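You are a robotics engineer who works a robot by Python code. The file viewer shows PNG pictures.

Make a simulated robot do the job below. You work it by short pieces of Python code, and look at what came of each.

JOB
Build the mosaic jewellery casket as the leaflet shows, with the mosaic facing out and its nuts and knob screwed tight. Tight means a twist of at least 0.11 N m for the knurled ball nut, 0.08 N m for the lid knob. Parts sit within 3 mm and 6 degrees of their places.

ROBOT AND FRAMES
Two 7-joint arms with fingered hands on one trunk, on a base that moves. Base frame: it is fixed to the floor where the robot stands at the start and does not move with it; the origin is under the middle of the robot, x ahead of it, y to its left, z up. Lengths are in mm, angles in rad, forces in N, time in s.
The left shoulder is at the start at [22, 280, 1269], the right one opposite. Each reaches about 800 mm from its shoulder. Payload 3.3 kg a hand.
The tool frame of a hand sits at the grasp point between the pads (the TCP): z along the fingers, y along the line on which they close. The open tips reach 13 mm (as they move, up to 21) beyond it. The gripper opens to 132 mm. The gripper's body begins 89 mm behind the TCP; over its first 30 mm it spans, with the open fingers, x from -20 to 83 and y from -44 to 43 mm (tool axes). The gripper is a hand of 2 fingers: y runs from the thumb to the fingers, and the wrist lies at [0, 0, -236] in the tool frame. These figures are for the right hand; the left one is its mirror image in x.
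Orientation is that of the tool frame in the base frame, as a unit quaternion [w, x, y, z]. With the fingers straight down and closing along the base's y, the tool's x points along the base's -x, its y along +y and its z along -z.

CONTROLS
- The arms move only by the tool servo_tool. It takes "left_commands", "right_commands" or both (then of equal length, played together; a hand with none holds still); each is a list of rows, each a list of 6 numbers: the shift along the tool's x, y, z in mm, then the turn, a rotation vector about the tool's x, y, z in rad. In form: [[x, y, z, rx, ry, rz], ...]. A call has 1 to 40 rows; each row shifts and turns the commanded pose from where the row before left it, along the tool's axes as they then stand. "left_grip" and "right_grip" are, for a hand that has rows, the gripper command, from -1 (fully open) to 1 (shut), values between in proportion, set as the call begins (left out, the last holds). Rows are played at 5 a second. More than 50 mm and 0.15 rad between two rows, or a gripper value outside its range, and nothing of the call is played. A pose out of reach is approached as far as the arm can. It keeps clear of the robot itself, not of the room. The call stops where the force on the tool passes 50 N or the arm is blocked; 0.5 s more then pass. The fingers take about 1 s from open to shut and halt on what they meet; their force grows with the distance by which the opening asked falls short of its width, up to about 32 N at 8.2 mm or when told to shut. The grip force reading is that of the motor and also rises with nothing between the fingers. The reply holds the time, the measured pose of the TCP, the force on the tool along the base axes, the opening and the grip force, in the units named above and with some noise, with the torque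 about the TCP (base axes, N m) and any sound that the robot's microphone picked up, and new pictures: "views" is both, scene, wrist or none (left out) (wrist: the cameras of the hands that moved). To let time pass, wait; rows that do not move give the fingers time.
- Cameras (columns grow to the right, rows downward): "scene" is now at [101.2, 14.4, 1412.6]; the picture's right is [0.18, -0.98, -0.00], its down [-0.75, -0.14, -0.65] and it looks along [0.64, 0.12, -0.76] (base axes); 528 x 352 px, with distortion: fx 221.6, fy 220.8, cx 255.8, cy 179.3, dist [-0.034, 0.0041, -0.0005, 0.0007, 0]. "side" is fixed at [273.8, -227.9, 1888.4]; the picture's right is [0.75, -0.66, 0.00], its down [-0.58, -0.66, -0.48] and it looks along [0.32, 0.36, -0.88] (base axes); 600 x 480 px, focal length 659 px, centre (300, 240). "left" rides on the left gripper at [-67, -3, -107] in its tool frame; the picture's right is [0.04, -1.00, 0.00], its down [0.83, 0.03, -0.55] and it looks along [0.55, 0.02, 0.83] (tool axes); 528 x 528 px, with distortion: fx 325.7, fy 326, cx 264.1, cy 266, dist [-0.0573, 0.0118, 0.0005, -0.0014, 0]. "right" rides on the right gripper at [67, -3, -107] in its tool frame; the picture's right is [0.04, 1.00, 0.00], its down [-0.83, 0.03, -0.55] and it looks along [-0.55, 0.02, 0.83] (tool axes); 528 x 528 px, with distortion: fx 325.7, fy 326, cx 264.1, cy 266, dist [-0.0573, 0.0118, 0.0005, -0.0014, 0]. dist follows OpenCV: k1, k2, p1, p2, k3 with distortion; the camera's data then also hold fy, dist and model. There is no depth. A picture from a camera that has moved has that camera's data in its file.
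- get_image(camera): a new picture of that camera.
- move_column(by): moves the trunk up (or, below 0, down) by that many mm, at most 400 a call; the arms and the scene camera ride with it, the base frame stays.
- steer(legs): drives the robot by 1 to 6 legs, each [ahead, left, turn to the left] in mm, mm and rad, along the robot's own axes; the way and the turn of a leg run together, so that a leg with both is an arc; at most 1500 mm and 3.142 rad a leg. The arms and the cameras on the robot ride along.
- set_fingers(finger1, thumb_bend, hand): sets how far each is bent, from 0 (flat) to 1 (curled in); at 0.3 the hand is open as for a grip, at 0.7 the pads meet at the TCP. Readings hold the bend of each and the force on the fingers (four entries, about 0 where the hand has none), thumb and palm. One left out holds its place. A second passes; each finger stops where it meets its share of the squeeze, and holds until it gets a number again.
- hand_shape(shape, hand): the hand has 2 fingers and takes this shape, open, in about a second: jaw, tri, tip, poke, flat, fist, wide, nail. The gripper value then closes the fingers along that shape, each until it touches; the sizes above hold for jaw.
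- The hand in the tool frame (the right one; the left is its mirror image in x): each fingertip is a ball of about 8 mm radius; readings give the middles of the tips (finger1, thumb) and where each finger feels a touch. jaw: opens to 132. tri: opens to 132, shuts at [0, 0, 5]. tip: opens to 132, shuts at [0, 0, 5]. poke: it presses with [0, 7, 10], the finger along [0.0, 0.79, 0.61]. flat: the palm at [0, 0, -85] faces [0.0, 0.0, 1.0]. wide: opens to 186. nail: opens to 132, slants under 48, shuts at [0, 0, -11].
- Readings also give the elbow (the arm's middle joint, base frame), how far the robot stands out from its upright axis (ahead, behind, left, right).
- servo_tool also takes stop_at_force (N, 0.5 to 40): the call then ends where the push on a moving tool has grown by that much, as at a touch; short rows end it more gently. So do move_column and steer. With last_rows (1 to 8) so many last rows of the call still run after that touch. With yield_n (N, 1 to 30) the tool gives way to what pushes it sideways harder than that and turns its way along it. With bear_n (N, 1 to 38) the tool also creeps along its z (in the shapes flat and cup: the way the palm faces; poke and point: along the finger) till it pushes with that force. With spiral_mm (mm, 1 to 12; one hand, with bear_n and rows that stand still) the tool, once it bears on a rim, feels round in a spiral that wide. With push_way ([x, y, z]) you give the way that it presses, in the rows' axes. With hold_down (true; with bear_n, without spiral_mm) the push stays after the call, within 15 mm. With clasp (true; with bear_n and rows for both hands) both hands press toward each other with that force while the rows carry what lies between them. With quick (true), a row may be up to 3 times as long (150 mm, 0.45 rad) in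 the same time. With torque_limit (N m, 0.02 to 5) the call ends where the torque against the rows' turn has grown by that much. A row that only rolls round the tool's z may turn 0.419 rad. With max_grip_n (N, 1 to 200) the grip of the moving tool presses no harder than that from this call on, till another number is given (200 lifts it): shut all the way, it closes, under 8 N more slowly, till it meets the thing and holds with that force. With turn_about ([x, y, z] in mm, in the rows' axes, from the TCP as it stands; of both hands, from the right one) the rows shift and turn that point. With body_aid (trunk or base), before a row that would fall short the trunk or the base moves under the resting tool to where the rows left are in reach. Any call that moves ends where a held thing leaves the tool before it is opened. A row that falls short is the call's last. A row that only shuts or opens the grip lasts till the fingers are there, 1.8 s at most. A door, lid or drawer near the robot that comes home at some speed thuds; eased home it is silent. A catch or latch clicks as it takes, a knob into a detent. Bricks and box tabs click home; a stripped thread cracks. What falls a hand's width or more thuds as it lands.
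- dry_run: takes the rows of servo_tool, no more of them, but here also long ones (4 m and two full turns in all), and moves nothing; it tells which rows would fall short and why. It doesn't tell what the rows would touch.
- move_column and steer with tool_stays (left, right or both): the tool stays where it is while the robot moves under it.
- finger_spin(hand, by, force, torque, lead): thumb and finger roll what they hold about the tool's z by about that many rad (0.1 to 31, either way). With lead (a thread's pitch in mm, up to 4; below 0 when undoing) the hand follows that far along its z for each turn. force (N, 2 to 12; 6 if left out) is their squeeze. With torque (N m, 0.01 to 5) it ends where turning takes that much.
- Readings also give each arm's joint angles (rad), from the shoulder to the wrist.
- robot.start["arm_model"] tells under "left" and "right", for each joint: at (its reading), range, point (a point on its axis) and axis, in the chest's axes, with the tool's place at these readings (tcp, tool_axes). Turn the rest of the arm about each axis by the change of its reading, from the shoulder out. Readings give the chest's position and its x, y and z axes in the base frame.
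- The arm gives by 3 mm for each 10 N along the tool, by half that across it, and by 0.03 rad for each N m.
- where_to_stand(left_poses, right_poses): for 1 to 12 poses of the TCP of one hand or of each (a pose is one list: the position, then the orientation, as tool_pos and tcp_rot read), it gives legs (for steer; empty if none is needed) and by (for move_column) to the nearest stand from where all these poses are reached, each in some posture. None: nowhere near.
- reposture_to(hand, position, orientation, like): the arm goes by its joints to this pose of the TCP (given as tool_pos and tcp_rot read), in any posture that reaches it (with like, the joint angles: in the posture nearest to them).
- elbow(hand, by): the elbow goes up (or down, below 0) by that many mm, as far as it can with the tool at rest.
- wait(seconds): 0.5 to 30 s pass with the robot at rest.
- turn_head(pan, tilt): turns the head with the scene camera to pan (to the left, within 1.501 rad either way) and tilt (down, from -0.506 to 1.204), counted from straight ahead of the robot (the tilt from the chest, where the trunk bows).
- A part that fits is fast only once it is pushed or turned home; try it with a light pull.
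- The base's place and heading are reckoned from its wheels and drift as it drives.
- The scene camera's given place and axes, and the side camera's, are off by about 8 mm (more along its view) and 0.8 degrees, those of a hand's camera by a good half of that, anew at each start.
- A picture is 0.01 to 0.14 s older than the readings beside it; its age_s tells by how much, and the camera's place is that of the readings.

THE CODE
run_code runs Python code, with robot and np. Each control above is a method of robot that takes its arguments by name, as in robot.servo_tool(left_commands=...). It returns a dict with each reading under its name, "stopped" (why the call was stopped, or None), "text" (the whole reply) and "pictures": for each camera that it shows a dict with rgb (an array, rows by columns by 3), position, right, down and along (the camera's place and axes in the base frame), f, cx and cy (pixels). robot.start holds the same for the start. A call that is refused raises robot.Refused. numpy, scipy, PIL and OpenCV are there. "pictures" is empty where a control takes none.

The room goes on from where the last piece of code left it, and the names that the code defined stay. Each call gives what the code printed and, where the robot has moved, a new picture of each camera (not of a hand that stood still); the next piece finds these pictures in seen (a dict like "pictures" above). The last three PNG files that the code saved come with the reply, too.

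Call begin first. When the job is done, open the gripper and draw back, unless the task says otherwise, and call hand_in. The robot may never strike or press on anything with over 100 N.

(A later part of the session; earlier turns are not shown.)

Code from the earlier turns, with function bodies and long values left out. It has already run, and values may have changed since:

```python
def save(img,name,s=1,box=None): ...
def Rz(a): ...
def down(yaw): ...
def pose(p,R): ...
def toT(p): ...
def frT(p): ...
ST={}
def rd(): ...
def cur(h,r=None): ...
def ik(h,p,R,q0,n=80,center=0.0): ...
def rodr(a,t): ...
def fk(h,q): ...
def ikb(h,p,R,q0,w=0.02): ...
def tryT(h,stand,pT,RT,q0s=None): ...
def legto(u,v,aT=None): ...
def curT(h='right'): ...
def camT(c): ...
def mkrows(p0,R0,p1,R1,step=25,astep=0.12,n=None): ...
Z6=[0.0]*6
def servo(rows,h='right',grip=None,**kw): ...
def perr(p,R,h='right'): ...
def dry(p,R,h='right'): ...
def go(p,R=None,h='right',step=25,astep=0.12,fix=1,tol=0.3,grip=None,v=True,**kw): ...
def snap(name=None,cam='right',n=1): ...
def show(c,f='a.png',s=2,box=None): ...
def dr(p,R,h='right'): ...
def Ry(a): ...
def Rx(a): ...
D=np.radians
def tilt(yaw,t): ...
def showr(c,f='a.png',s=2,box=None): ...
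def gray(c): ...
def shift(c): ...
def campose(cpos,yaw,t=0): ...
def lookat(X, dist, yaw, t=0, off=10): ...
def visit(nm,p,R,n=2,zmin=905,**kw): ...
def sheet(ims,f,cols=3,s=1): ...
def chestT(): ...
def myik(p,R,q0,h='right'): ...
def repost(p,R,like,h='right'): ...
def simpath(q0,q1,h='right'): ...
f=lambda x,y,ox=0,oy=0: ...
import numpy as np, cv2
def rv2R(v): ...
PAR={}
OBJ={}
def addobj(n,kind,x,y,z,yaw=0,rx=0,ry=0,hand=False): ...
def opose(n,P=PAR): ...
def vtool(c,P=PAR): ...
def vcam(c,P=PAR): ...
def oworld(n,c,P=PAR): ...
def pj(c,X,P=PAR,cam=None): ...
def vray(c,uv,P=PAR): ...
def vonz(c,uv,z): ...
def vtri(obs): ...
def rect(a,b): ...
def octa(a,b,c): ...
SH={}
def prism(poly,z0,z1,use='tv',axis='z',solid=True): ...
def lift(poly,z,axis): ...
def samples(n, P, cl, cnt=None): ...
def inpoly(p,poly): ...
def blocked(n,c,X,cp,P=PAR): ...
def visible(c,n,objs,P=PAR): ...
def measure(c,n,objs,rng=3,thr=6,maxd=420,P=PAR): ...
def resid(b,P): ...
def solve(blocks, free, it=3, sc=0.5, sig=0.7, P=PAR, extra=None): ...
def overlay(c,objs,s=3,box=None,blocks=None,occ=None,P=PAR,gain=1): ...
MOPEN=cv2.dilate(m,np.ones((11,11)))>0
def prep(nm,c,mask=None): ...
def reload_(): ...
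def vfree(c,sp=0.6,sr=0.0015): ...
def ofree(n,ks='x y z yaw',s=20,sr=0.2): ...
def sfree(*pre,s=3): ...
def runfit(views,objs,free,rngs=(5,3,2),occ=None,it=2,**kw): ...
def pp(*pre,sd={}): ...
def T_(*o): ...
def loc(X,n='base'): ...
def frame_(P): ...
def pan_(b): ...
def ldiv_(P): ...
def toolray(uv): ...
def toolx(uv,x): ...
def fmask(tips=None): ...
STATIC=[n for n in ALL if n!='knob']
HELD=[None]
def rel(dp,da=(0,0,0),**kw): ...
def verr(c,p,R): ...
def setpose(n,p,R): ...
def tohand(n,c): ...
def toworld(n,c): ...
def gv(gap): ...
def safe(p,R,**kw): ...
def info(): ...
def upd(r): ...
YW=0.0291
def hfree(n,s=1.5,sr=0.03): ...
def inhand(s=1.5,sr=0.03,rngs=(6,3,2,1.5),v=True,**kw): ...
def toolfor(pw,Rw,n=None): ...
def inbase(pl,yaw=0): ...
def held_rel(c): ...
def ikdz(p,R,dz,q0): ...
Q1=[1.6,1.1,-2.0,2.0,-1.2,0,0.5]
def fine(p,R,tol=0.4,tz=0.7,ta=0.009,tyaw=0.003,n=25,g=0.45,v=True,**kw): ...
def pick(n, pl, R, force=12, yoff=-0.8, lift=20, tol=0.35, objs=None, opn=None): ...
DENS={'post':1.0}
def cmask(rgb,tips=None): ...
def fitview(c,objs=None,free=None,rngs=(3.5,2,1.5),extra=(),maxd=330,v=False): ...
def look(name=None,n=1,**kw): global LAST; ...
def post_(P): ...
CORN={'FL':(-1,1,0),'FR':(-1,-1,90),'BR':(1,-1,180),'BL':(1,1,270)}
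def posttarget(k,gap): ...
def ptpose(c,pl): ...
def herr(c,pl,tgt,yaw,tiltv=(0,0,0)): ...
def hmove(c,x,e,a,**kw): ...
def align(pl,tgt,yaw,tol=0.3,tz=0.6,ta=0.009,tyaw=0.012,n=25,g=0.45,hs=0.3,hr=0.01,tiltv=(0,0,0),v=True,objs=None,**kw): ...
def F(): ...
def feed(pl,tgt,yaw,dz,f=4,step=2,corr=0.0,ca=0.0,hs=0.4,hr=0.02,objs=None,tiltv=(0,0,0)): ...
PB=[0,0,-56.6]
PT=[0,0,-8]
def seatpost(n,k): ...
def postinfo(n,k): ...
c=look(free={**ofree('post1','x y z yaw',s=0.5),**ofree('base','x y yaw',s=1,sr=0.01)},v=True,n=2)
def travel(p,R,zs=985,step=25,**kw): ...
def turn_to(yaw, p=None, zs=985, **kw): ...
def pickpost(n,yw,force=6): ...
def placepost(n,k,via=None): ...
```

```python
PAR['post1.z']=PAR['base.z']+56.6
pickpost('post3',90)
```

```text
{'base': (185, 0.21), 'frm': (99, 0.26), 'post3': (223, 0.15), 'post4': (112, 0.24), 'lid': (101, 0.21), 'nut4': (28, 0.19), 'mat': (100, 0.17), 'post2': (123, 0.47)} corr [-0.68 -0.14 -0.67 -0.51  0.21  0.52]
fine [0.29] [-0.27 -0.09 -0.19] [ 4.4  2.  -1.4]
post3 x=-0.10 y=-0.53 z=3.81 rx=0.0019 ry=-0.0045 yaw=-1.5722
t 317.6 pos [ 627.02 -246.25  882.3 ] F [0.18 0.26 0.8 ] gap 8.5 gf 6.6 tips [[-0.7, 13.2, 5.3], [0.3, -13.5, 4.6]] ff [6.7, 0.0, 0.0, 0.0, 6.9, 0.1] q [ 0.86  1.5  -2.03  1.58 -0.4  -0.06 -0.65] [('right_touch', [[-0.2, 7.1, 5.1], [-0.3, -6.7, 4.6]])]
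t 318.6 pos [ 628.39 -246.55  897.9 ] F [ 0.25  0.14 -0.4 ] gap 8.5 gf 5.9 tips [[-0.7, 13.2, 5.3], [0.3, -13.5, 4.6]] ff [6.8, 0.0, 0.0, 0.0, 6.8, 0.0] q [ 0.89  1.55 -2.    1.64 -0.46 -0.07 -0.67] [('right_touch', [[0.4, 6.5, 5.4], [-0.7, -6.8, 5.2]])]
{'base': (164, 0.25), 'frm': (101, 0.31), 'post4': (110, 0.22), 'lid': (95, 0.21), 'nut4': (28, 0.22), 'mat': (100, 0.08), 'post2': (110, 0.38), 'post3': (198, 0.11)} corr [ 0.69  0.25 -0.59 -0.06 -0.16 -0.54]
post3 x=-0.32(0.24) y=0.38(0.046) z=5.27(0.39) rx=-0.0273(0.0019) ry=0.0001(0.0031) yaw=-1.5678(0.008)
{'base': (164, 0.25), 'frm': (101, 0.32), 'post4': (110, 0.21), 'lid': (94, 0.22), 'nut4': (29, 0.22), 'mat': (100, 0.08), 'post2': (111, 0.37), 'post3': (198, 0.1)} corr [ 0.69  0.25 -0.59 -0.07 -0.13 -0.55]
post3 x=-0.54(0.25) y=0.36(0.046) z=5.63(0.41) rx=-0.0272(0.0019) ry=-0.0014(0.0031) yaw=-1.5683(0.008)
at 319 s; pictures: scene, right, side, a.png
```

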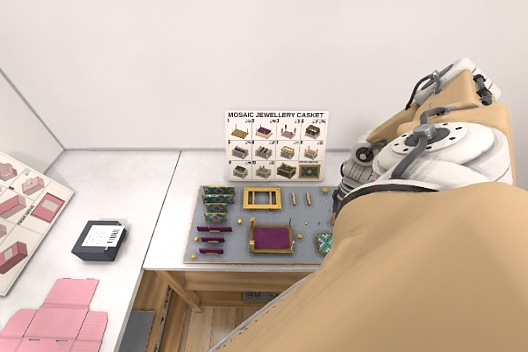

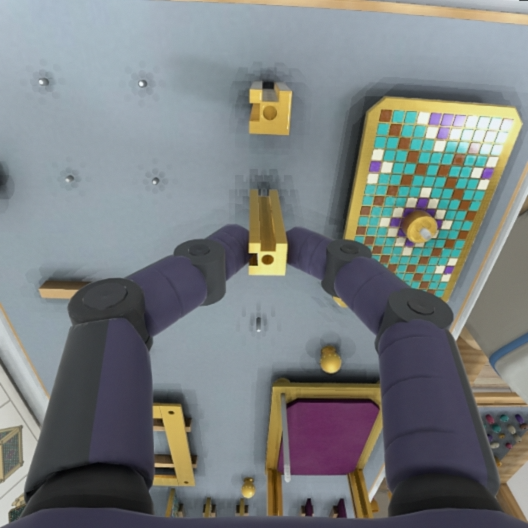

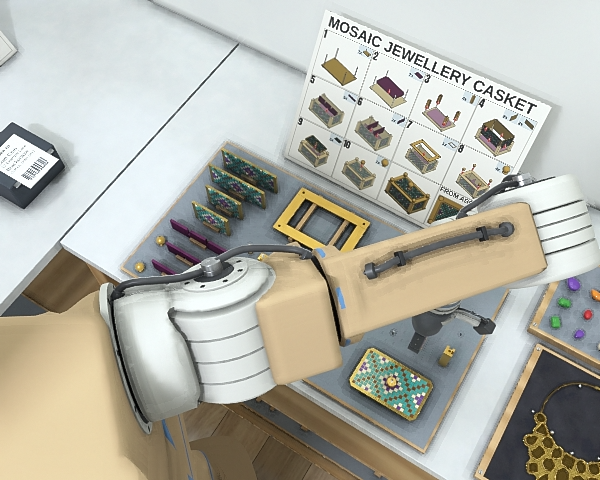

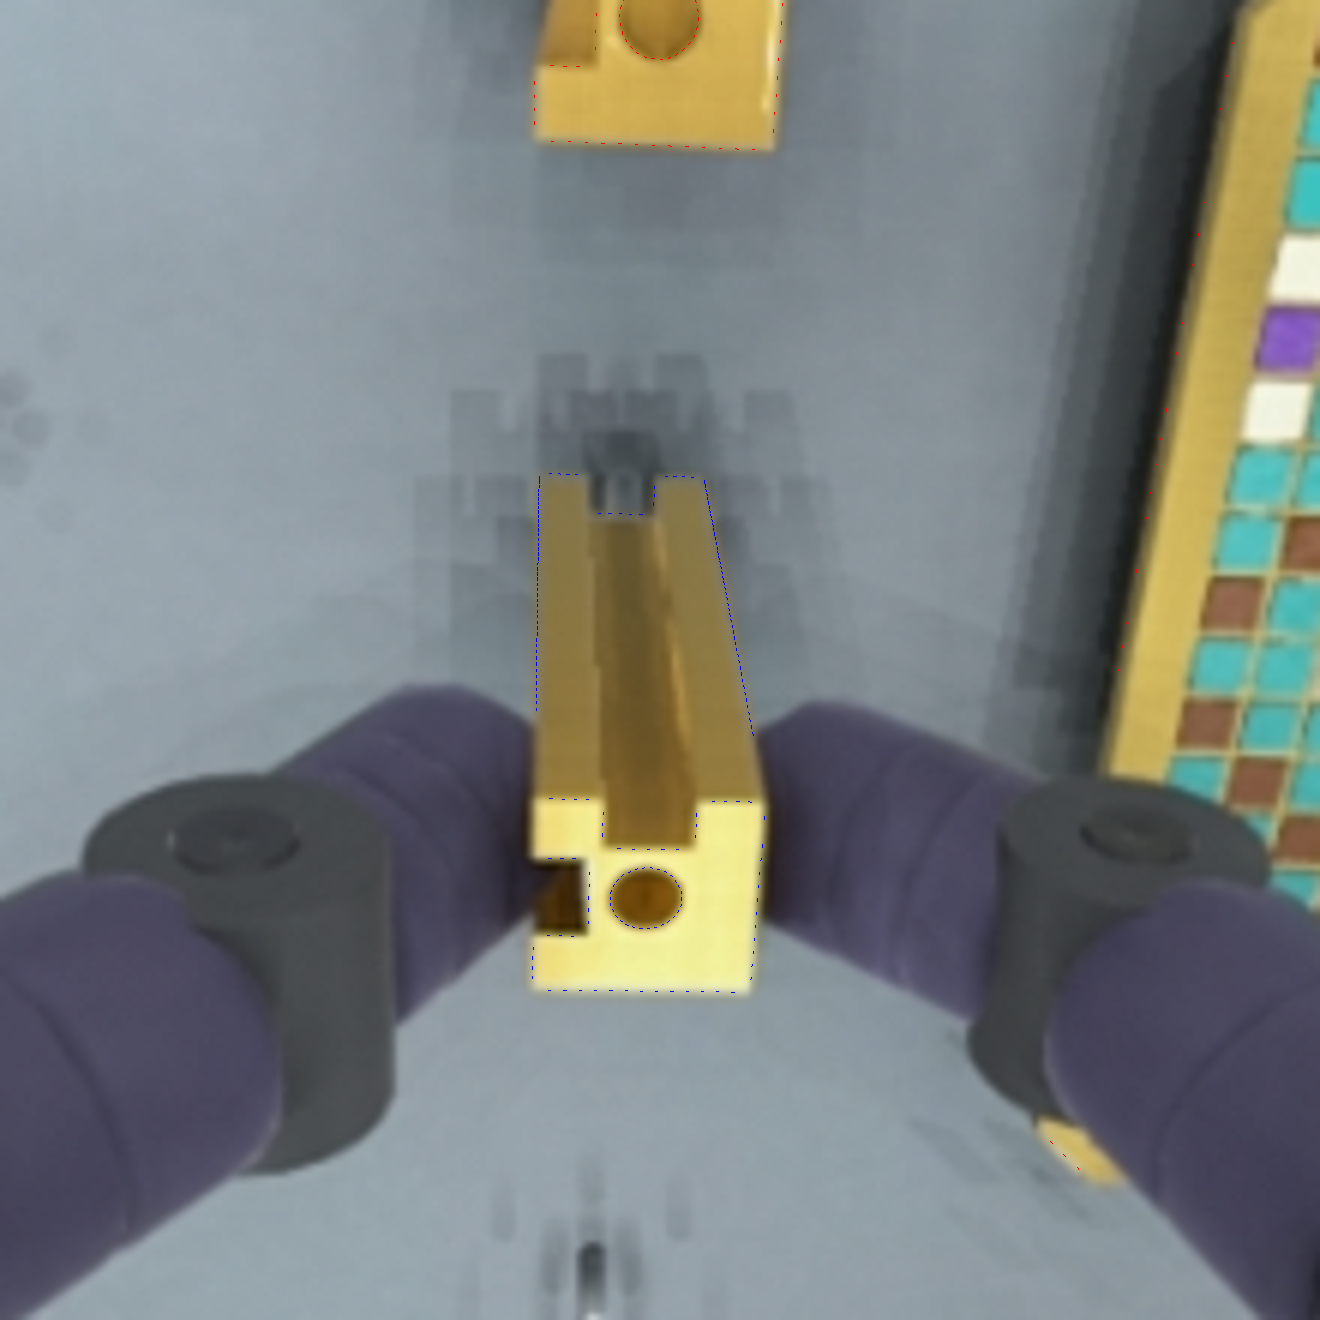

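```python
rel([0,0,15],step=5);inhand(rngs=(4,3,2,1.5),s=0.5,sr=0.03)
print(placepost('post3','FR'))
save(overlay(LAST,LAST['use'],6,(160,110,380,330)),'a.png')
```

```text
{'base': (155, 0.22), 'frm': (86, 0.28), 'post4': (113, 0.21), 'lid': (97, 0.21), 'nut4': (27, 0.28), 'mat': (130, 0.18), 'post2': (149, 0.37), 'post3': (228, 0.09)} corr [ 1.25  0.88 -0.68  1.53  0.32  0.09]
post3 x=-0.35(0.18) y=0.36(0.04) z=5.33(0.29) rx=-0.0271(0.0013) ry=-0.0113(0.003) yaw=-1.5676(0.0048)
{'base': (171, 0.19), 'lid': (94, 0.15), 'nut4': (29, 0.19), 'mat': (171, 0.13), 'post1': (260, 0.24), 'post2': (97, 0.26), 'post3': (196, 0.07)} corr [-0.04 -0.06 -0.18 -0.95 -0.18  0.49]
post3 x=-0.28(0.19) y=0.33(0.044) z=5.24(0.31) rx=-0.0258(0.0018) ry=-0.0049(0.0026) yaw=-1.5636(0.0083)
[-42.73 -67.38  85.99] [-42.81 -67.21 142.59]
align [1.42, 0.69, 0.1, 0.07, 0.06, 0.84, 0.59, 0.3, 0.38, 0.28] [-0.26  0.09  0.02] [ 2.7  1.8 -4.4]
post3 x=-0.17 y=0.34 z=5.08 rx=-0.0255 ry=-0.0043 yaw=-1.5632
pt [-43.14 -65.61  64.63] ang [-9. 20.  7.] F [-0.  -0.4 -0.7] inhand [   -0.3     0.3     4.9   -20.1   -25.7 -1560.7]
pt [-43.19 -65.76  57.4 ] ang [-3.  3.  6.] F [ 0.1 -0.  -0.6] inhand [   -0.1     0.3     5.    -24.7    -8.8 -1562. ]
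pt [-42.29 -65.3   94.42] ang [-9. 17. -1.] F [-0.1 -0.4 -0.5] inhand [   -0.2     0.3     4.8   -19.8   -23.1 -1568.5]
pt [-43.08 -65.04  78.9 ] ang [-28.  14.  -1.] F [-0.2 -0.9 -0.3] inhand [    0.2    -1.8     4.9    -1.1   -20.3 -1568.9]
pt [-42.86 -65.51  64.28] ang [-18.  10.   4.] F [-0.5 -1.7  0.4] inhand [    0.2    -1.7     5.1   -11.7   -14.7 -1563.3]
pt [-42.8  -65.66  53.34] ang [-4.  7.  8.] F [-1.3 -1.1 -0.7] inhand [    0.3    -1.3     5.3   -25.1   -11.1 -1560.1]
pt [-42.65 -65.94  48.7 ] ang [-4.  3.  4.] F [-1.  -0.9 -0.5] inhand [    0.2    -1.5     5.4   -24.7    -8.  -1563.8]
t 340.5 pos [515.4  -86.17 894.9 ] F [-0.34 -0.11 -0.1 ] gap 7.3 gf 5.9 tips [[1.1, 11.0, 5.1], [0.2, -11.1, 3.8]] ff [5.5, 0.0, 0.0, 0.1, 6.4, 0.1] q [ 0.87  1.19 -1.78  2.01 -0.85 -0.57 -1.64] [('right_touch', [[-0.1, 5.2, 4.5], [0.1, -4.4, 4.0]])]
{'base': (107, 0.12), 'lid': (76, 0.15), 'nut4': (29, 0.19), 'mat': (130, 0.15), 'post1': (140, 0.18), 'post2': (6, 0.42), 'post3': (272, 0.2)} corr [-1.   -0.74 -0.47  0.09 -0.81 -0.2 ]
post3 FR [-42.68 -65.76  56.6 ] yaw deg -1.38
base x=557.14 y=-17.67 z=842.49 rx=0.0000 ry=0.0000 yaw=0.0293
done
at 344 s; pictures: scene, right, side, a.png
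```

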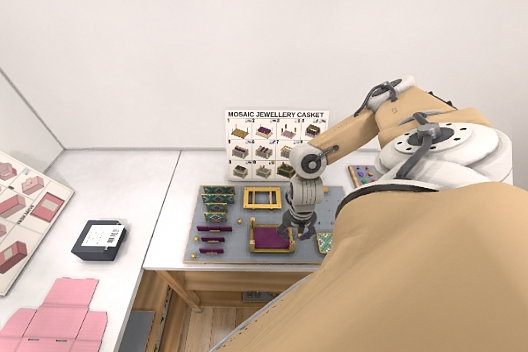

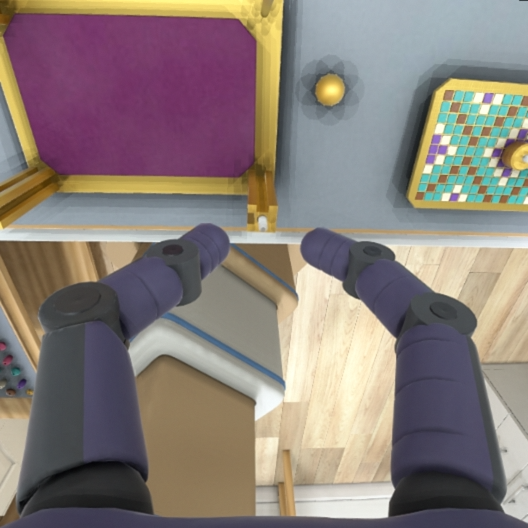

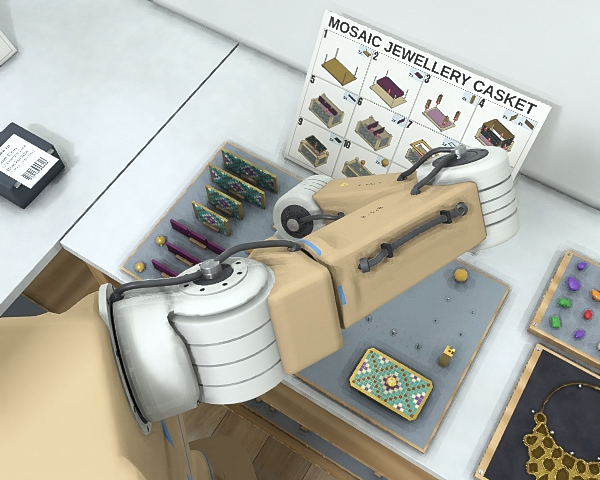

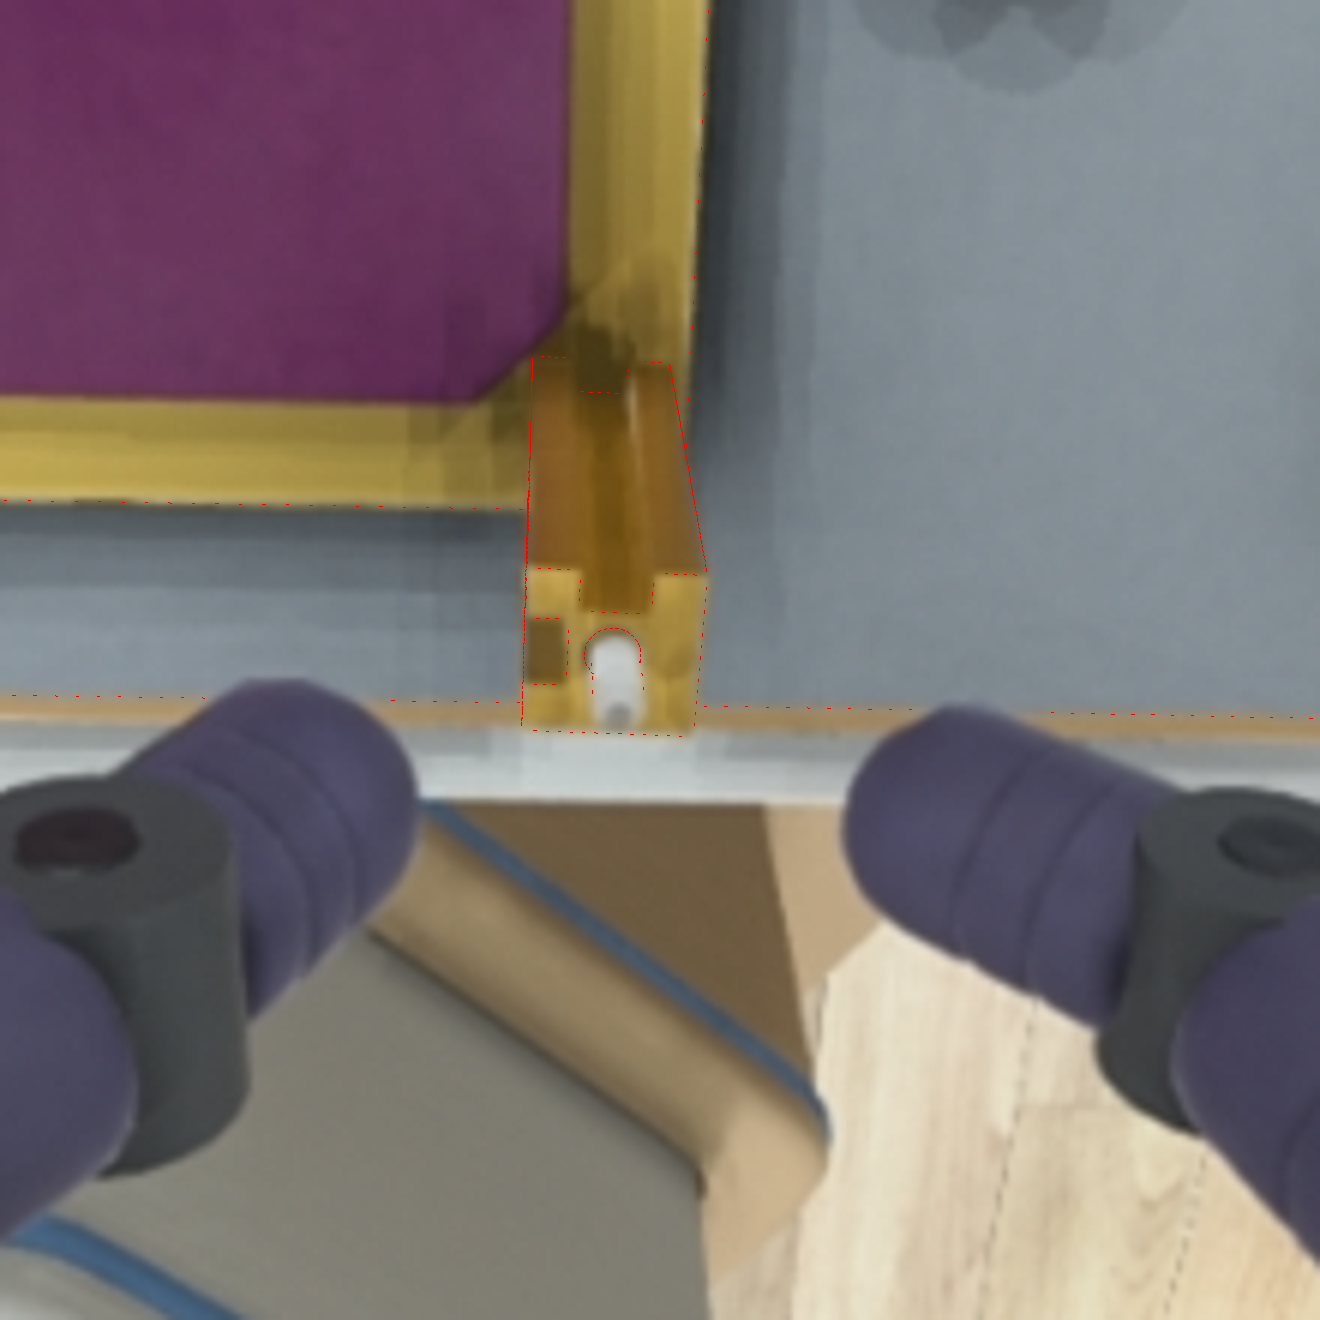

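```python
safe([570,-150,975],down(D(90)));safe([610,-250,975],down(D(0)))
pickpost('post4',-90)
rel([0,0,15],step=5);c=inhand(rngs=(4,3,2,1.5),s=0.5,sr=0.03);save(overlay(c,c['use'],6,(160,110,380,330)),'a.png')
```

```text
{'post4': (219, 0.12), 'lid': (88, 0.18), 'mat': (112, 0.13)} corr [-0.66 -0.39  0.25  0.96  0.41 -0.23]
fine [0.47, 0.98, 0.85, 1.02, 0.76, 0.94, 0.49, 0.42, 0.1] [0.1  0.02 0.24] [-5.4  7.4 -0.7]
post4 x=-0.04 y=-0.66 z=4.25 rx=-0.0075 ry=-0.0052 yaw=1.5701
t 360.2 pos [ 630.96 -294.49  880.6 ] F [-0.59  0.48 -1.3 ] gap 9.3 gf 6.4 tips [[0.6, 13.2, 4.8], [-0.1, -12.6, 5.3]] ff [6.0, 0.0, 0.1, 0.0, 5.7, 0.0] q [ 0.88  1.54 -2.18  1.5  -0.26  0.04  2.44] [('right_touch', [[-0.2, 6.5, 5.3], [0.2, -7.7, 4.8]])]
t 361.2 pos [ 631.92 -294.77  897.9 ] F [-0.18  0.47 -0.1 ] gap 9.3 gf 5.7 tips [[0.6, 13.2, 4.8], [-0.1, -12.6, 5.3]] ff [6.1, 0.0, 0.1, 0.0, 5.7, 0.1] q [ 0.91  1.6  -2.13  1.55 -0.33  0.03  2.4 ] [('right_touch', [[-0.8, 7.0, 5.7], [-0.2, -5.5, 5.3]])]
{'lid': (72, 0.1), 'mat': (91, 0.13), 'post4': (226, 0.09)} corr [ 0.44  0.23 -1.07  0.25 -1.52 -0.13]
post4 x=-0.05(0.23) y=0.49(0.042) z=4.62(0.38) rx=-0.0190(0.0014) ry=-0.0182(0.0029) yaw=1.5614(0.0047)
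{'lid': (72, 0.1), 'mat': (91, 0.11), 'post4': (226, 0.07)} corr [ 0.45  0.23 -1.06  0.23 -1.52 -0.16]
post4 x=-0.10(0.25) y=0.49(0.042) z=4.69(0.41) rx=-0.0191(0.0014) ry=-0.0187(0.003) yaw=1.5616(0.0047)
{'lid': (84, 0.16), 'mat': (110, 0.11), 'post4': (185, 0.07)} corr [-0.15 -1.03  0.07 -0.56 -0.48 -1.03]
post4 x=-0.06(0.19) y=0.49(0.044) z=4.64(0.31) rx=-0.0172(0.0021) ry=-0.0167(0.0026) yaw=1.5690(0.008)
at 362 s; pictures: scene, right, side, a.png
```

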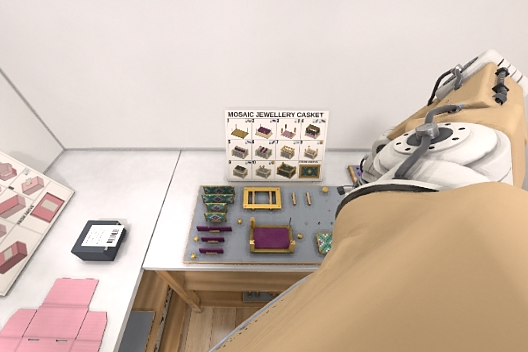

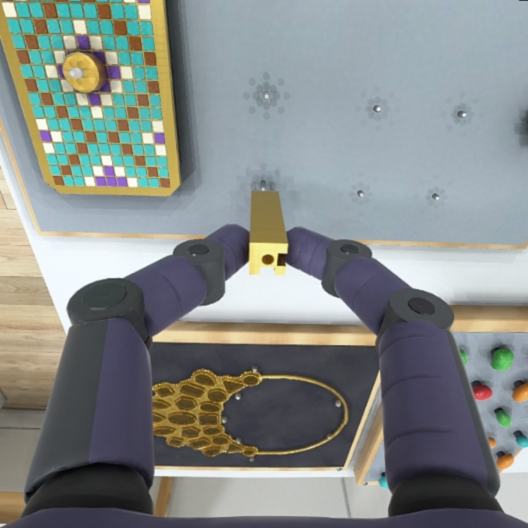

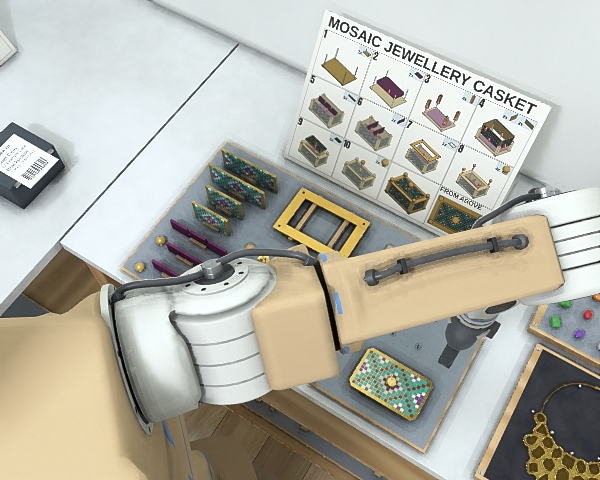

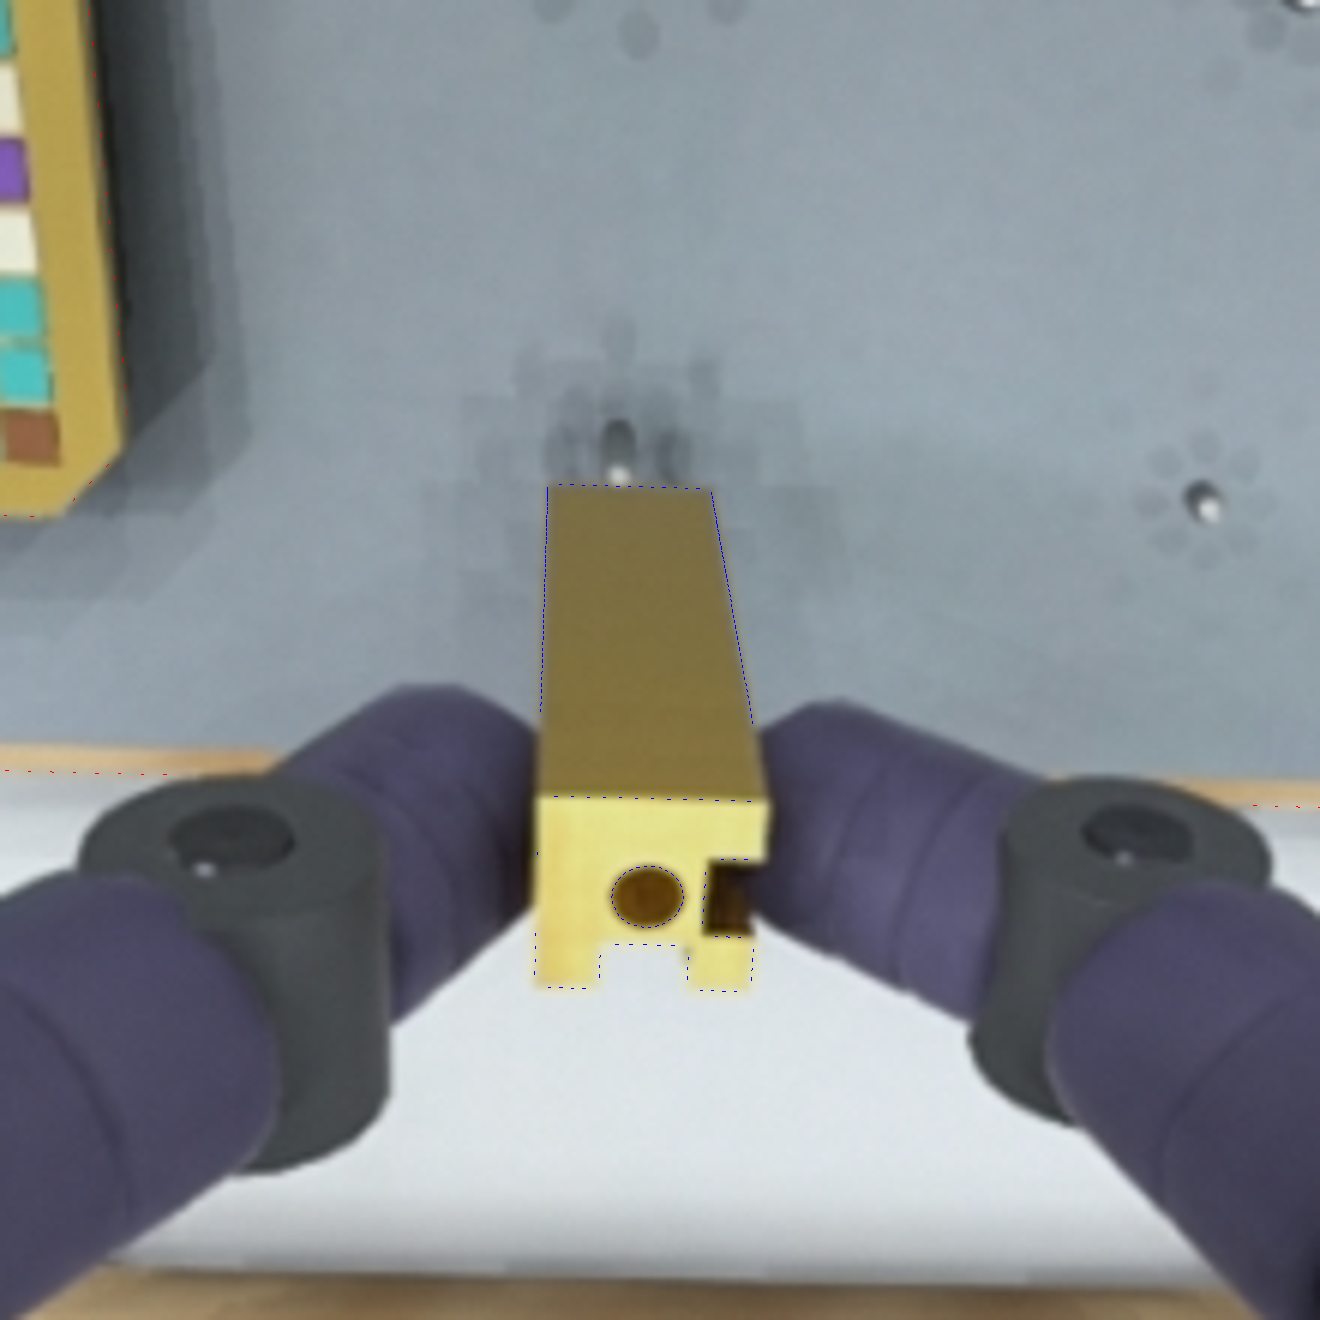

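```python
res=placepost('post4','BR',via=0);print(res)
if res=='done':
    servo([Z6]*2,grip=-1);out=[];PV=[]
    BCc=inbase([0,0,40])[0]
    for i,(dist,yaw,t,off) in enumerate([(210,90,0,15),(210,180,0,15),(210,135,-8,15),(210,0,0,15),(200,45,-8,15)]):
        c=visit('q%d'%i,*lookat(BCc,dist,yaw,t,off),zmin=925)
        if c is not None: prep('q%d'%i,c,MOPEN);fitview(c,rngs=(4,2.5,1.5));PV.append(c)
    PN=[('post1','FL'),('post2','BL'),('post3','FR'),('post4','BR')]
    fr={}
    for c in PV: fr.update(vfree(c))
    for n,k in PN: fr.update(ofree(n,'x y z yaw',s=0.5))
    fr.update(ofree('base','x y yaw'));fr.update(ofree('pad','x y z yaw'));fr.update(ofree('frm','x y yaw'));fr.update({k:(None,1) for k in('POST.g','POST.d','POST.a')})
    B,sd=runfit(PV,STATIC,fr,(2,1.5,1.5),maxd=330)
    for n,k in PN: postinfo(n,k)
    pp('base','frm','POST',sd=sd);print(loc(opose('pad')[0]),PAR['pad.yaw']-PAR['base.yaw'])
    sheet([overlay(c,STATIC,2,(64,0,464,330)) for c in PV[:4]],'a.png',2)
```

```text
{'base': (190, 0.23), 'frm': (235, 0.1), 'lid': (26, 0.47), 'nut4': (29, 0.16), 'mat': (123, 0.08), 'post1': (159, 0.34), 'post2': (273, 0.22), 'post3': (272, 0.26), 'post4': (193, 0.1)} corr [-0.3  -0.08 -0.73  0.02 -0.8  -0.34]
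post4 x=-0.44(0.19) y=0.55(0.041) z=5.18(0.3) rx=-0.0174(0.002) ry=-0.0182(0.0026) yaw=1.5744(0.0078)
[ 41.04 -66.53  84.3 ] [ 40.98 -66.75 140.9 ]
align [2.03, 0.73, 0.92, 0.27] [ 0.04  0.26 -0.18] [-7.8  0.8  4.2]
post4 x=-0.59 y=0.56 z=5.40 rx=-0.0171 ry=-0.0219 yaw=1.5676
pt [ 43.24 -66.49  64.44] ang [ 8. -0. -3.] F [ 0.3  0.1 -0.1] inhand [  -0.6    0.5    5.4  -16.6  -21.8 1569.1]
pt [ 43.02 -66.38  57.36] ang [21. -2. -8.] F [-0.4 -0.1 -0.4] inhand [  -0.7    0.7    5.4  -19.1  -35.3 1563.9]
pt [ 42.19 -65.5   95.26] ang [ -3. -15.  13.] F [-0.2  0.1 -0.8] inhand [  -0.6    1.3    5.5  -31.2  -10.4 1584.8]
pt [ 42.97 -65.73  80.15] ang [-8. -5.  2.] F [-0.3 -0.3 -0.7] inhand [  -0.6    1.3    5.6  -21.2   -5.7 1574.3]
pt [ 43.36 -66.43  65.58] ang [-4. -1. -3.] F [-1.  -0.2 -1. ] inhand [  -0.8    1.2    5.7  -17.6   -9.7 1569.4]
pt [ 43.39 -66.49  55.54] ang [ 4.  0. -5.] F [-1.4 -0.2  0. ] inhand [  -0.9    1.2    5.9  -16.8  -18.1 1567.3]
pt [ 43.11 -66.22  49.39] ang [-1. -6. -1.] F [ 0.3 -0.1  1.7] inhand [  -0.9    1.     6.3  -23.2  -12.5 1570.8]
t 384.7 pos [603.93 -81.59 892.9 ] F [ 0.36 -0.21  2.2 ] gap 9.4 gf 5.2 tips [[-0.1, 12.2, 6.0], [-0.4, -12.9, 3.7]] ff [6.8, 0.0, 0.0, 0.0, 6.0, 0.0] q [ 0.81  1.21 -1.57  1.68 -0.89 -0.31 -0.35] [('right_touch', [[-0.5, 8.0, 4.9], [0.5, -6.1, 3.7]])]
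{'base': (170, 0.35), 'frm': (195, 0.15), 'sp1': (77, 0.15), 'sp2': (80, 0.18), 'ld': (47, 0.16), 'sd1': (45, 0.15), 'nut3': (28, 0.2), 'nut4': (29, 0.19), 'mat': (103, 0.11), 'post1': (204, 0.33), 'post2': (269, 0.21), 'post3': (268, 0.3), 'post4': (204, 0.24)} corr [-0.16 -0.53 -0.26  1.3  -0.76 -0.35]
post4 BR [ 43.27 -66.54  56.6 ] yaw deg 0.18
base x=557.12 y=-17.26 z=842.49 rx=0.0000 ry=0.0000 yaw=0.0292
done
q0 [551.76 -17.29 974.9 ] [ 1.04  1.15 -1.53  2.06 -1.27 -0.39  0.16]
q1 [559.9  -20.09 974.3 ] [ 1.12  1.16 -1.62  2.04 -1.23 -0.36 -1.43]
q2 [545.88  -9.22 974.5 ] [ 1.34  0.95 -1.92  2.09 -1.29 -0.43 -0.32]
q3 [556.71 -15.3  976.3 ] [ 1.25  1.14 -1.8   2.05 -1.16 -0.36  1.75]
q4 [566.3   -4.24 962.4 ] [ 1.28  1.   -1.82  1.8  -1.2  -0.15  0.89]
n 9268 mad px 0.175
post1 FL [-42.75  66.28  56.46] yaw deg -0.42
post2 BL [42.74 65.94 56.47] yaw deg -1.83
post3 FR [-42.62 -65.72  56.6 ] yaw deg -1.5
post4 BR [ 43.36 -65.89  56.56] yaw deg -0.82
base x=557.24(0.031) y=-17.57(0.048) z=842.49 rx=0.0000 ry=0.0000 yaw=0.0285(0.00045)
frm x=736.03(0.053) y=17.56(0.068) z=842.66 rx=0.0000 ry=0.0000 yaw=0.0287(0.00077)
POST a=6.96(0.0086) g=2.82(0.026) d=3.58(0.031) h=56.60 r=2.24
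[0.28 0.15 5.88] -0.001576734874438393
at 404 s; pictures: scene, right, side, a.png
```

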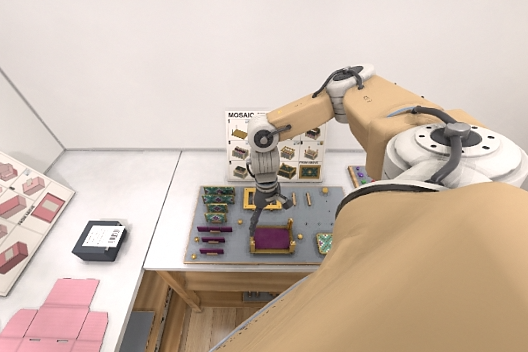

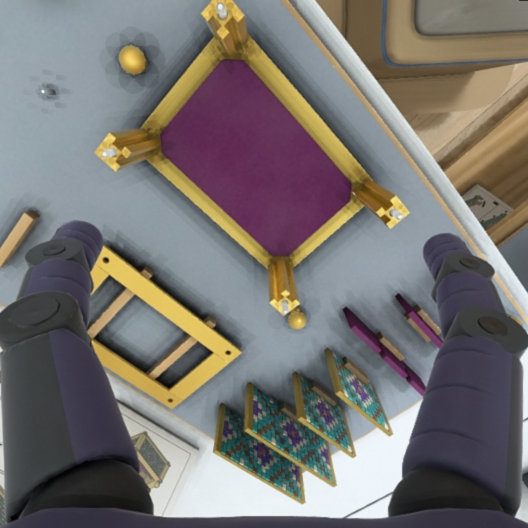

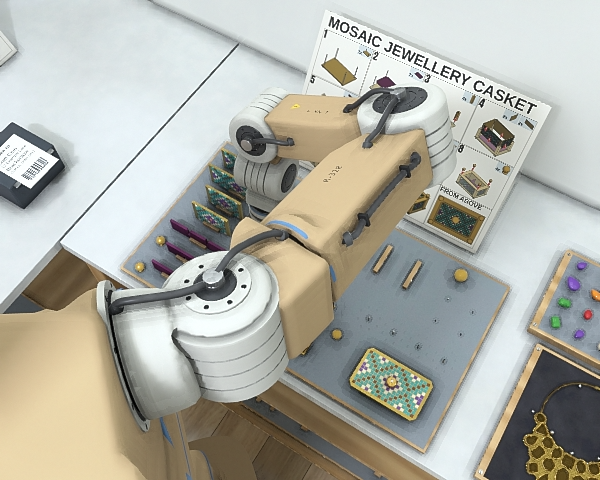

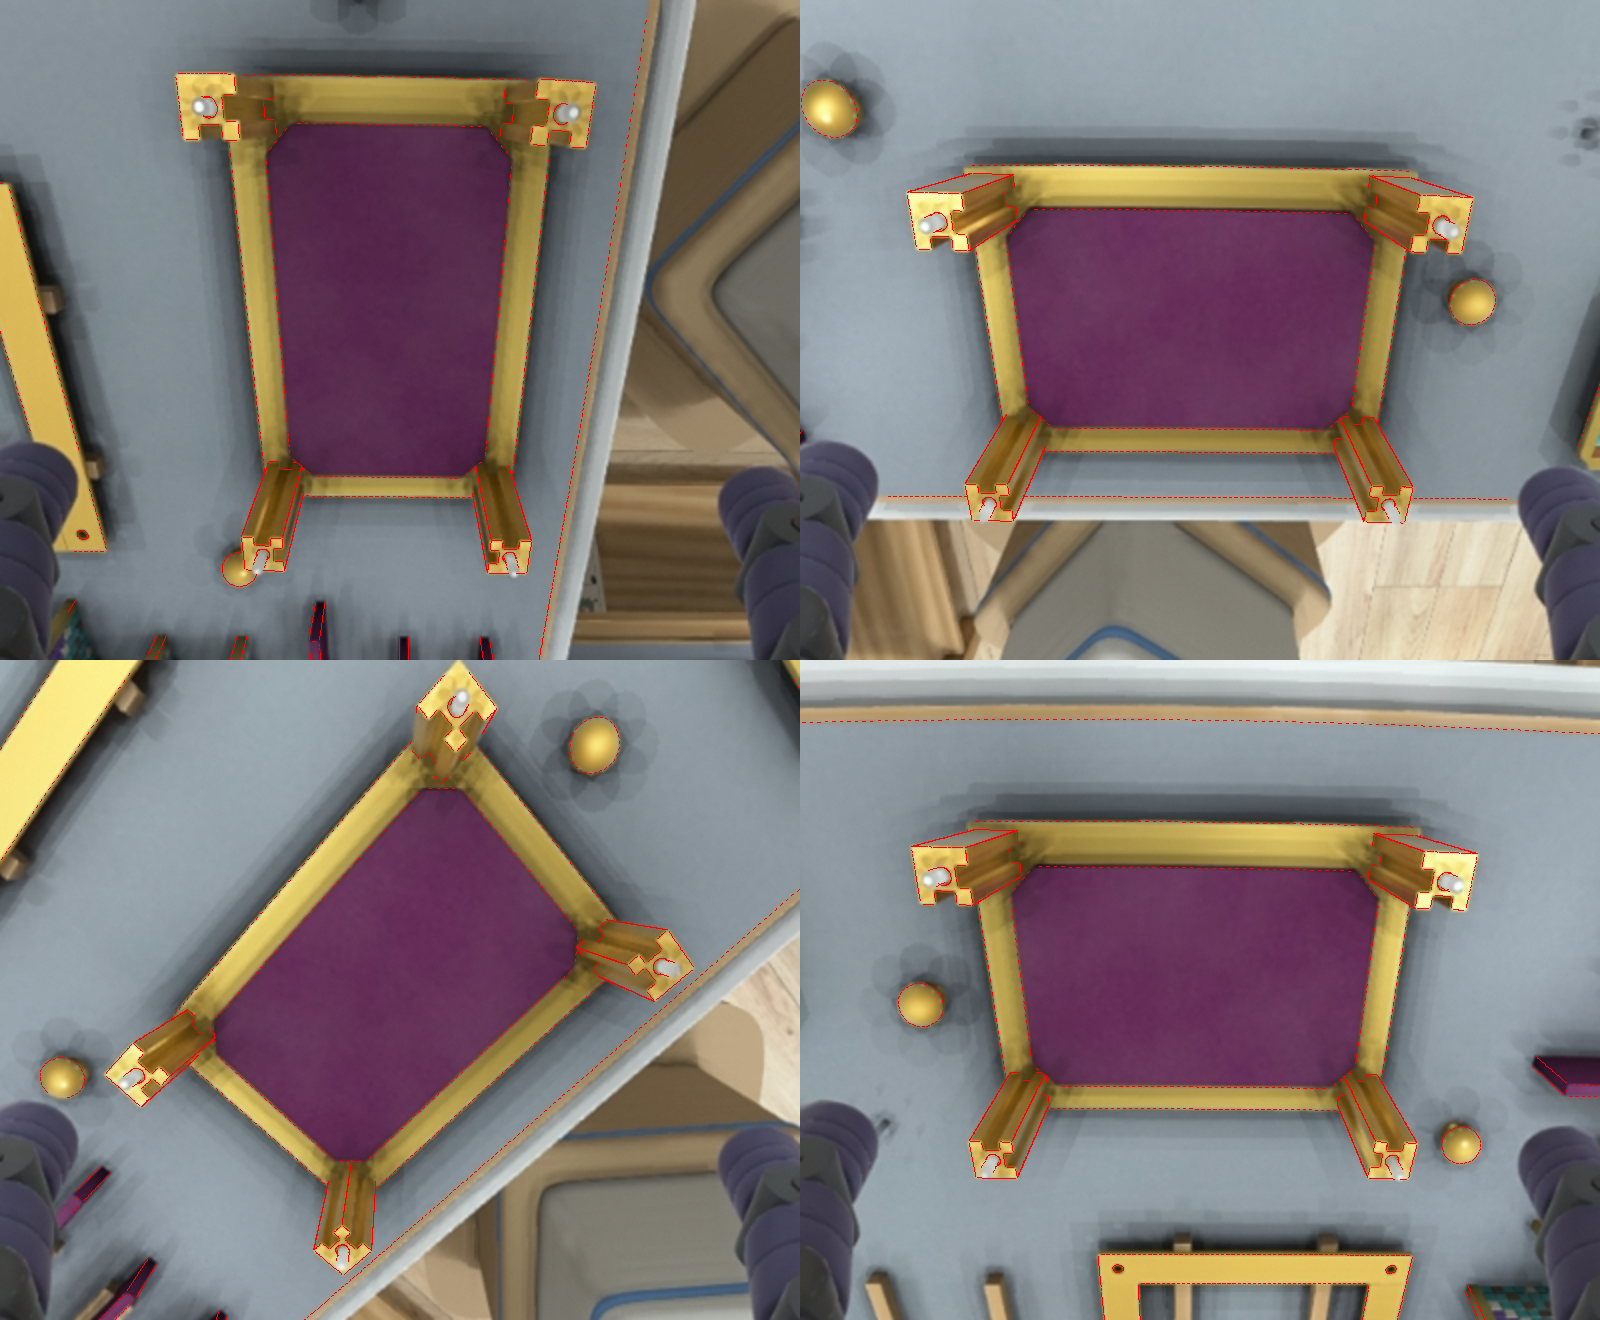

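```python
NOUSE=set()
def pan_(b):
    def f_(P):
        t,h,L=P['PAN.t'],P['PAN.h'],P[b]
        return [prism(rect(t,L),-h,0,'v'),('seg',(t,-L,0),(t,L,0)),('seg',(-t,-L,0),(t,-L,0)),('seg',(-t,L,0),(t,L,0)),('seg',(-t,-L,0),(-t,-L+6,0)),('seg',(-t,L-6,0),(-t,L,0)),('seg',(-t,-L,-h),(t,-L,-h)),('seg',(-t,L,-h),(t,L,-h))]
    return f_
SH['lpan']=pan_('LPAN.b');SH['span']=pan_('SPAN.b');DENS.update({'span':1.2,'lpan':1.2})
for dz in(-140,-80,-40,0):
    print('dz',dz)
    for nm,p,yw,t in[('sp1',[627,189,883],90,0),('sp2',[669,191,883],90,0),('sp2up',[669,191,975],90,0),('lp1',[711,192,883],90,15),('lp2',[753,193,883],90,22),('L',[555,48,975],0,0),('R',[559,-84,975],180,0),('F',[514,-19,975],90,15),('B',[600,-16,975],270,22),('B',[600,-16,895],270,22)]:
        a=ikdz(p,tilt(D(yw),D(t)),dz,Q1[:6]+[1.9-D(yw)]);print('  ',nm,round(p[2]),a[0],a[1],a[2])
```

```text
dz -140
   sp1 883 [ 1.58  0.45 -2.05  1.13 -1.13  0.2   0.05] 0.1 0.33
   sp2 883 [ 1.54  0.37 -2.08  0.81 -1.15  0.33 -0.16] 0.1 0.31
   sp2up 975 [ 1.82  0.41 -2.23  1.03 -1.19  0.48 -0.04] 0.1 0.28
   lp1 883 [ 1.43  0.65 -1.77  0.93 -1.02  0.17 -0.34] 0.0 0.44
   lp2 883 [ 1.37  0.64 -1.73  0.68 -0.94  0.32 -0.53] 0.1 0.52
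   L 975 [ 2.01  0.92 -2.16  2.16 -1.23  0.09  2.08] 0.1 0.23
   R 975 [ 2.44  1.44 -2.49  2.44 -1.46  0.02 -1.3 ] 0.8 0.01
   F 975 [ 1.98  1.5  -2.05  2.5  -1.25 -0.06  0.3 ] 15.9 0.01
   B 975 [ 2.08  0.66 -2.5   1.88 -1.27  0.35 -2.81] 0.1 0.07
   B 895 [ 1.79  0.66 -2.41  1.74 -1.22  0.19 -2.84] 0.1 0.15
dz -80
   sp1 883 [ 1.38  0.39 -1.93  0.91 -1.11  0.12 -0.1 ] 0.1 0.35
   sp2 883 [ 1.37  0.25 -2.15  0.54 -1.05  0.41 -0.22] 0.3 0.42
   sp2up 975 [ 1.64  0.4  -2.13  0.91 -1.17  0.37 -0.1 ] 0.1 0.3
   lp1 883 [ 1.26  0.54 -1.69  0.67 -0.96  0.18 -0.49] 0.1 0.51
   lp2 883 [ 1.27  0.5  -2.01  0.46 -0.66  0.55 -0.38] 0.3 0.42
   L 975 [ 1.75  0.92 -2.08  2.07 -1.19 -0.08  2.01] 0.1 0.27
   R 975 [ 1.49  1.46 -1.78  2.33 -1.36 -0.2  -1.4 ] 0.2 0.1
   F 975 [ 1.07  1.47 -1.44  2.48 -1.11 -0.38  0.2 ] 0.3 0.03
   B 975 [ 1.86  0.66 -2.43  1.78 -1.23  0.22 -2.82] 0.1 0.13
   B 895 [ 1.58  0.63 -2.36  1.58 -1.16  0.11 -2.89] 0.1 0.11
dz -40
   sp1 883 [ 1.25  0.3  -1.86  0.66 -1.09  0.1  -0.24] 0.1 0.38
   sp2 883 [ 1.28  0.16 -2.47  0.42 -0.77  0.63  0.  ] 0.7 0.1
   sp2up 975 [ 1.51  0.36 -2.07  0.78 -1.15  0.32 -0.17] 0.1 0.32
   lp1 883 [ 1.21  0.41 -1.95  0.47 -0.76  0.39 -0.39] 0.3 0.44
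   lp2 883 [ 1.15  0.39 -2.44  0.27 -0.15  0.75  0.12] 1.8 0.12
   L 975 [ 1.57  0.91 -2.01  1.99 -1.16 -0.18  1.93] 0.1 0.31
   R 975 [ 1.23  1.42 -1.69  2.23 -1.23 -0.31 -1.49] 0.1 0.23
   F 975 [ 0.76  1.43 -1.3   2.37 -0.96 -0.48  0.04] 0.1 0.14
   B 975 [ 1.72  0.65 -2.39  1.69 -1.2   0.16 -2.85] 0.1 0.15
   B 895 [ 1.45  0.59 -2.34  1.44 -1.11  0.08 -2.94] 0.1 0.06
dz 0
   sp1 883 [ 1.19  0.16 -2.2   0.45 -0.88  0.38 -0.12] 0.5 0.36
   sp2 883 [ 1.16  0.12 -2.56  0.29 -0.62  0.68  0.09] 8.8 0.01
   sp2up 975 [ 1.4   0.28 -2.09  0.59 -1.09  0.36 -0.24] 0.2 0.37
   lp1 883 [ 1.11  0.29 -2.5   0.29 -0.26  0.68  0.15] 1.4 0.07
   lp2 883 [ 1.05  0.36 -2.49  0.21 -0.02  0.68  0.23] 16.6 0.07
   L 975 [ 1.39  0.9  -1.92  1.88 -1.12 -0.26  1.84] 0.1 0.34
   R 975 [ 0.99  1.37 -1.58  2.12 -1.11 -0.39 -1.59] 0.1 0.36
   F 975 [ 0.49  1.37 -1.16  2.25 -0.83 -0.54 -0.12] 0.1 0.27
   B 975 [ 1.58  0.63 -2.36  1.58 -1.16  0.11 -2.89] 0.1 0.11
   B 895 [ 1.33  0.52 -2.34  1.27 -1.04  0.09 -2.99] 0.1 0.01
at 404 s; pictures: none, as the robot has not moved
```

```python
p0,R0=curT();safe([p0[0],p0[1],1060],down(D(60)))
upd(robot.move_column(by=-80));print(ST['stopped'],ST['chest position'],curT()[0])
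R=down(D(90)+YW);p=opose('sp1')[0]
travel(p+[0,0,24],R,zs=970,grip=gv(18));c=look(v=True,rngs=(5,3,2,1.5));info()
save(overlay(c,c['use'],2.5),'a.png')
```

```text
None [88.7, 48.1, 1340.5] [566.61  -2.46 981.5 ]
{'sp1': (132, 0.44), 'sp2': (130, 0.12), 'lp1': (185, 0.17), 'lp2': (99, 0.14), 'ld': (92, 0.11), 'sd1': (86, 0.11), 'sd2': (79, 0.12), 'nut1': (26, 0.23), 'nut3': (7, 0.55), 'mat': (78, 0.08)} corr [ 0.56 -0.16  0.45 -0.26 -1.32 -0.69]
t 411.3 pos [626.09 190.61 908.3 ] F [-0.   -0.73  0.3 ] gap 18.1 gf 0.1 tips [[-0.4, 16.7, 4.6], [0.3, -17.0, 5.1]] ff [0.0, 0.1, 0.1, 0.0, 0.1, 0.0] q [ 1.51  0.43 -2.05  1.09 -1.08  0.17  0.  ] []
at 411 s; pictures: scene, right, left, side, a.png
```

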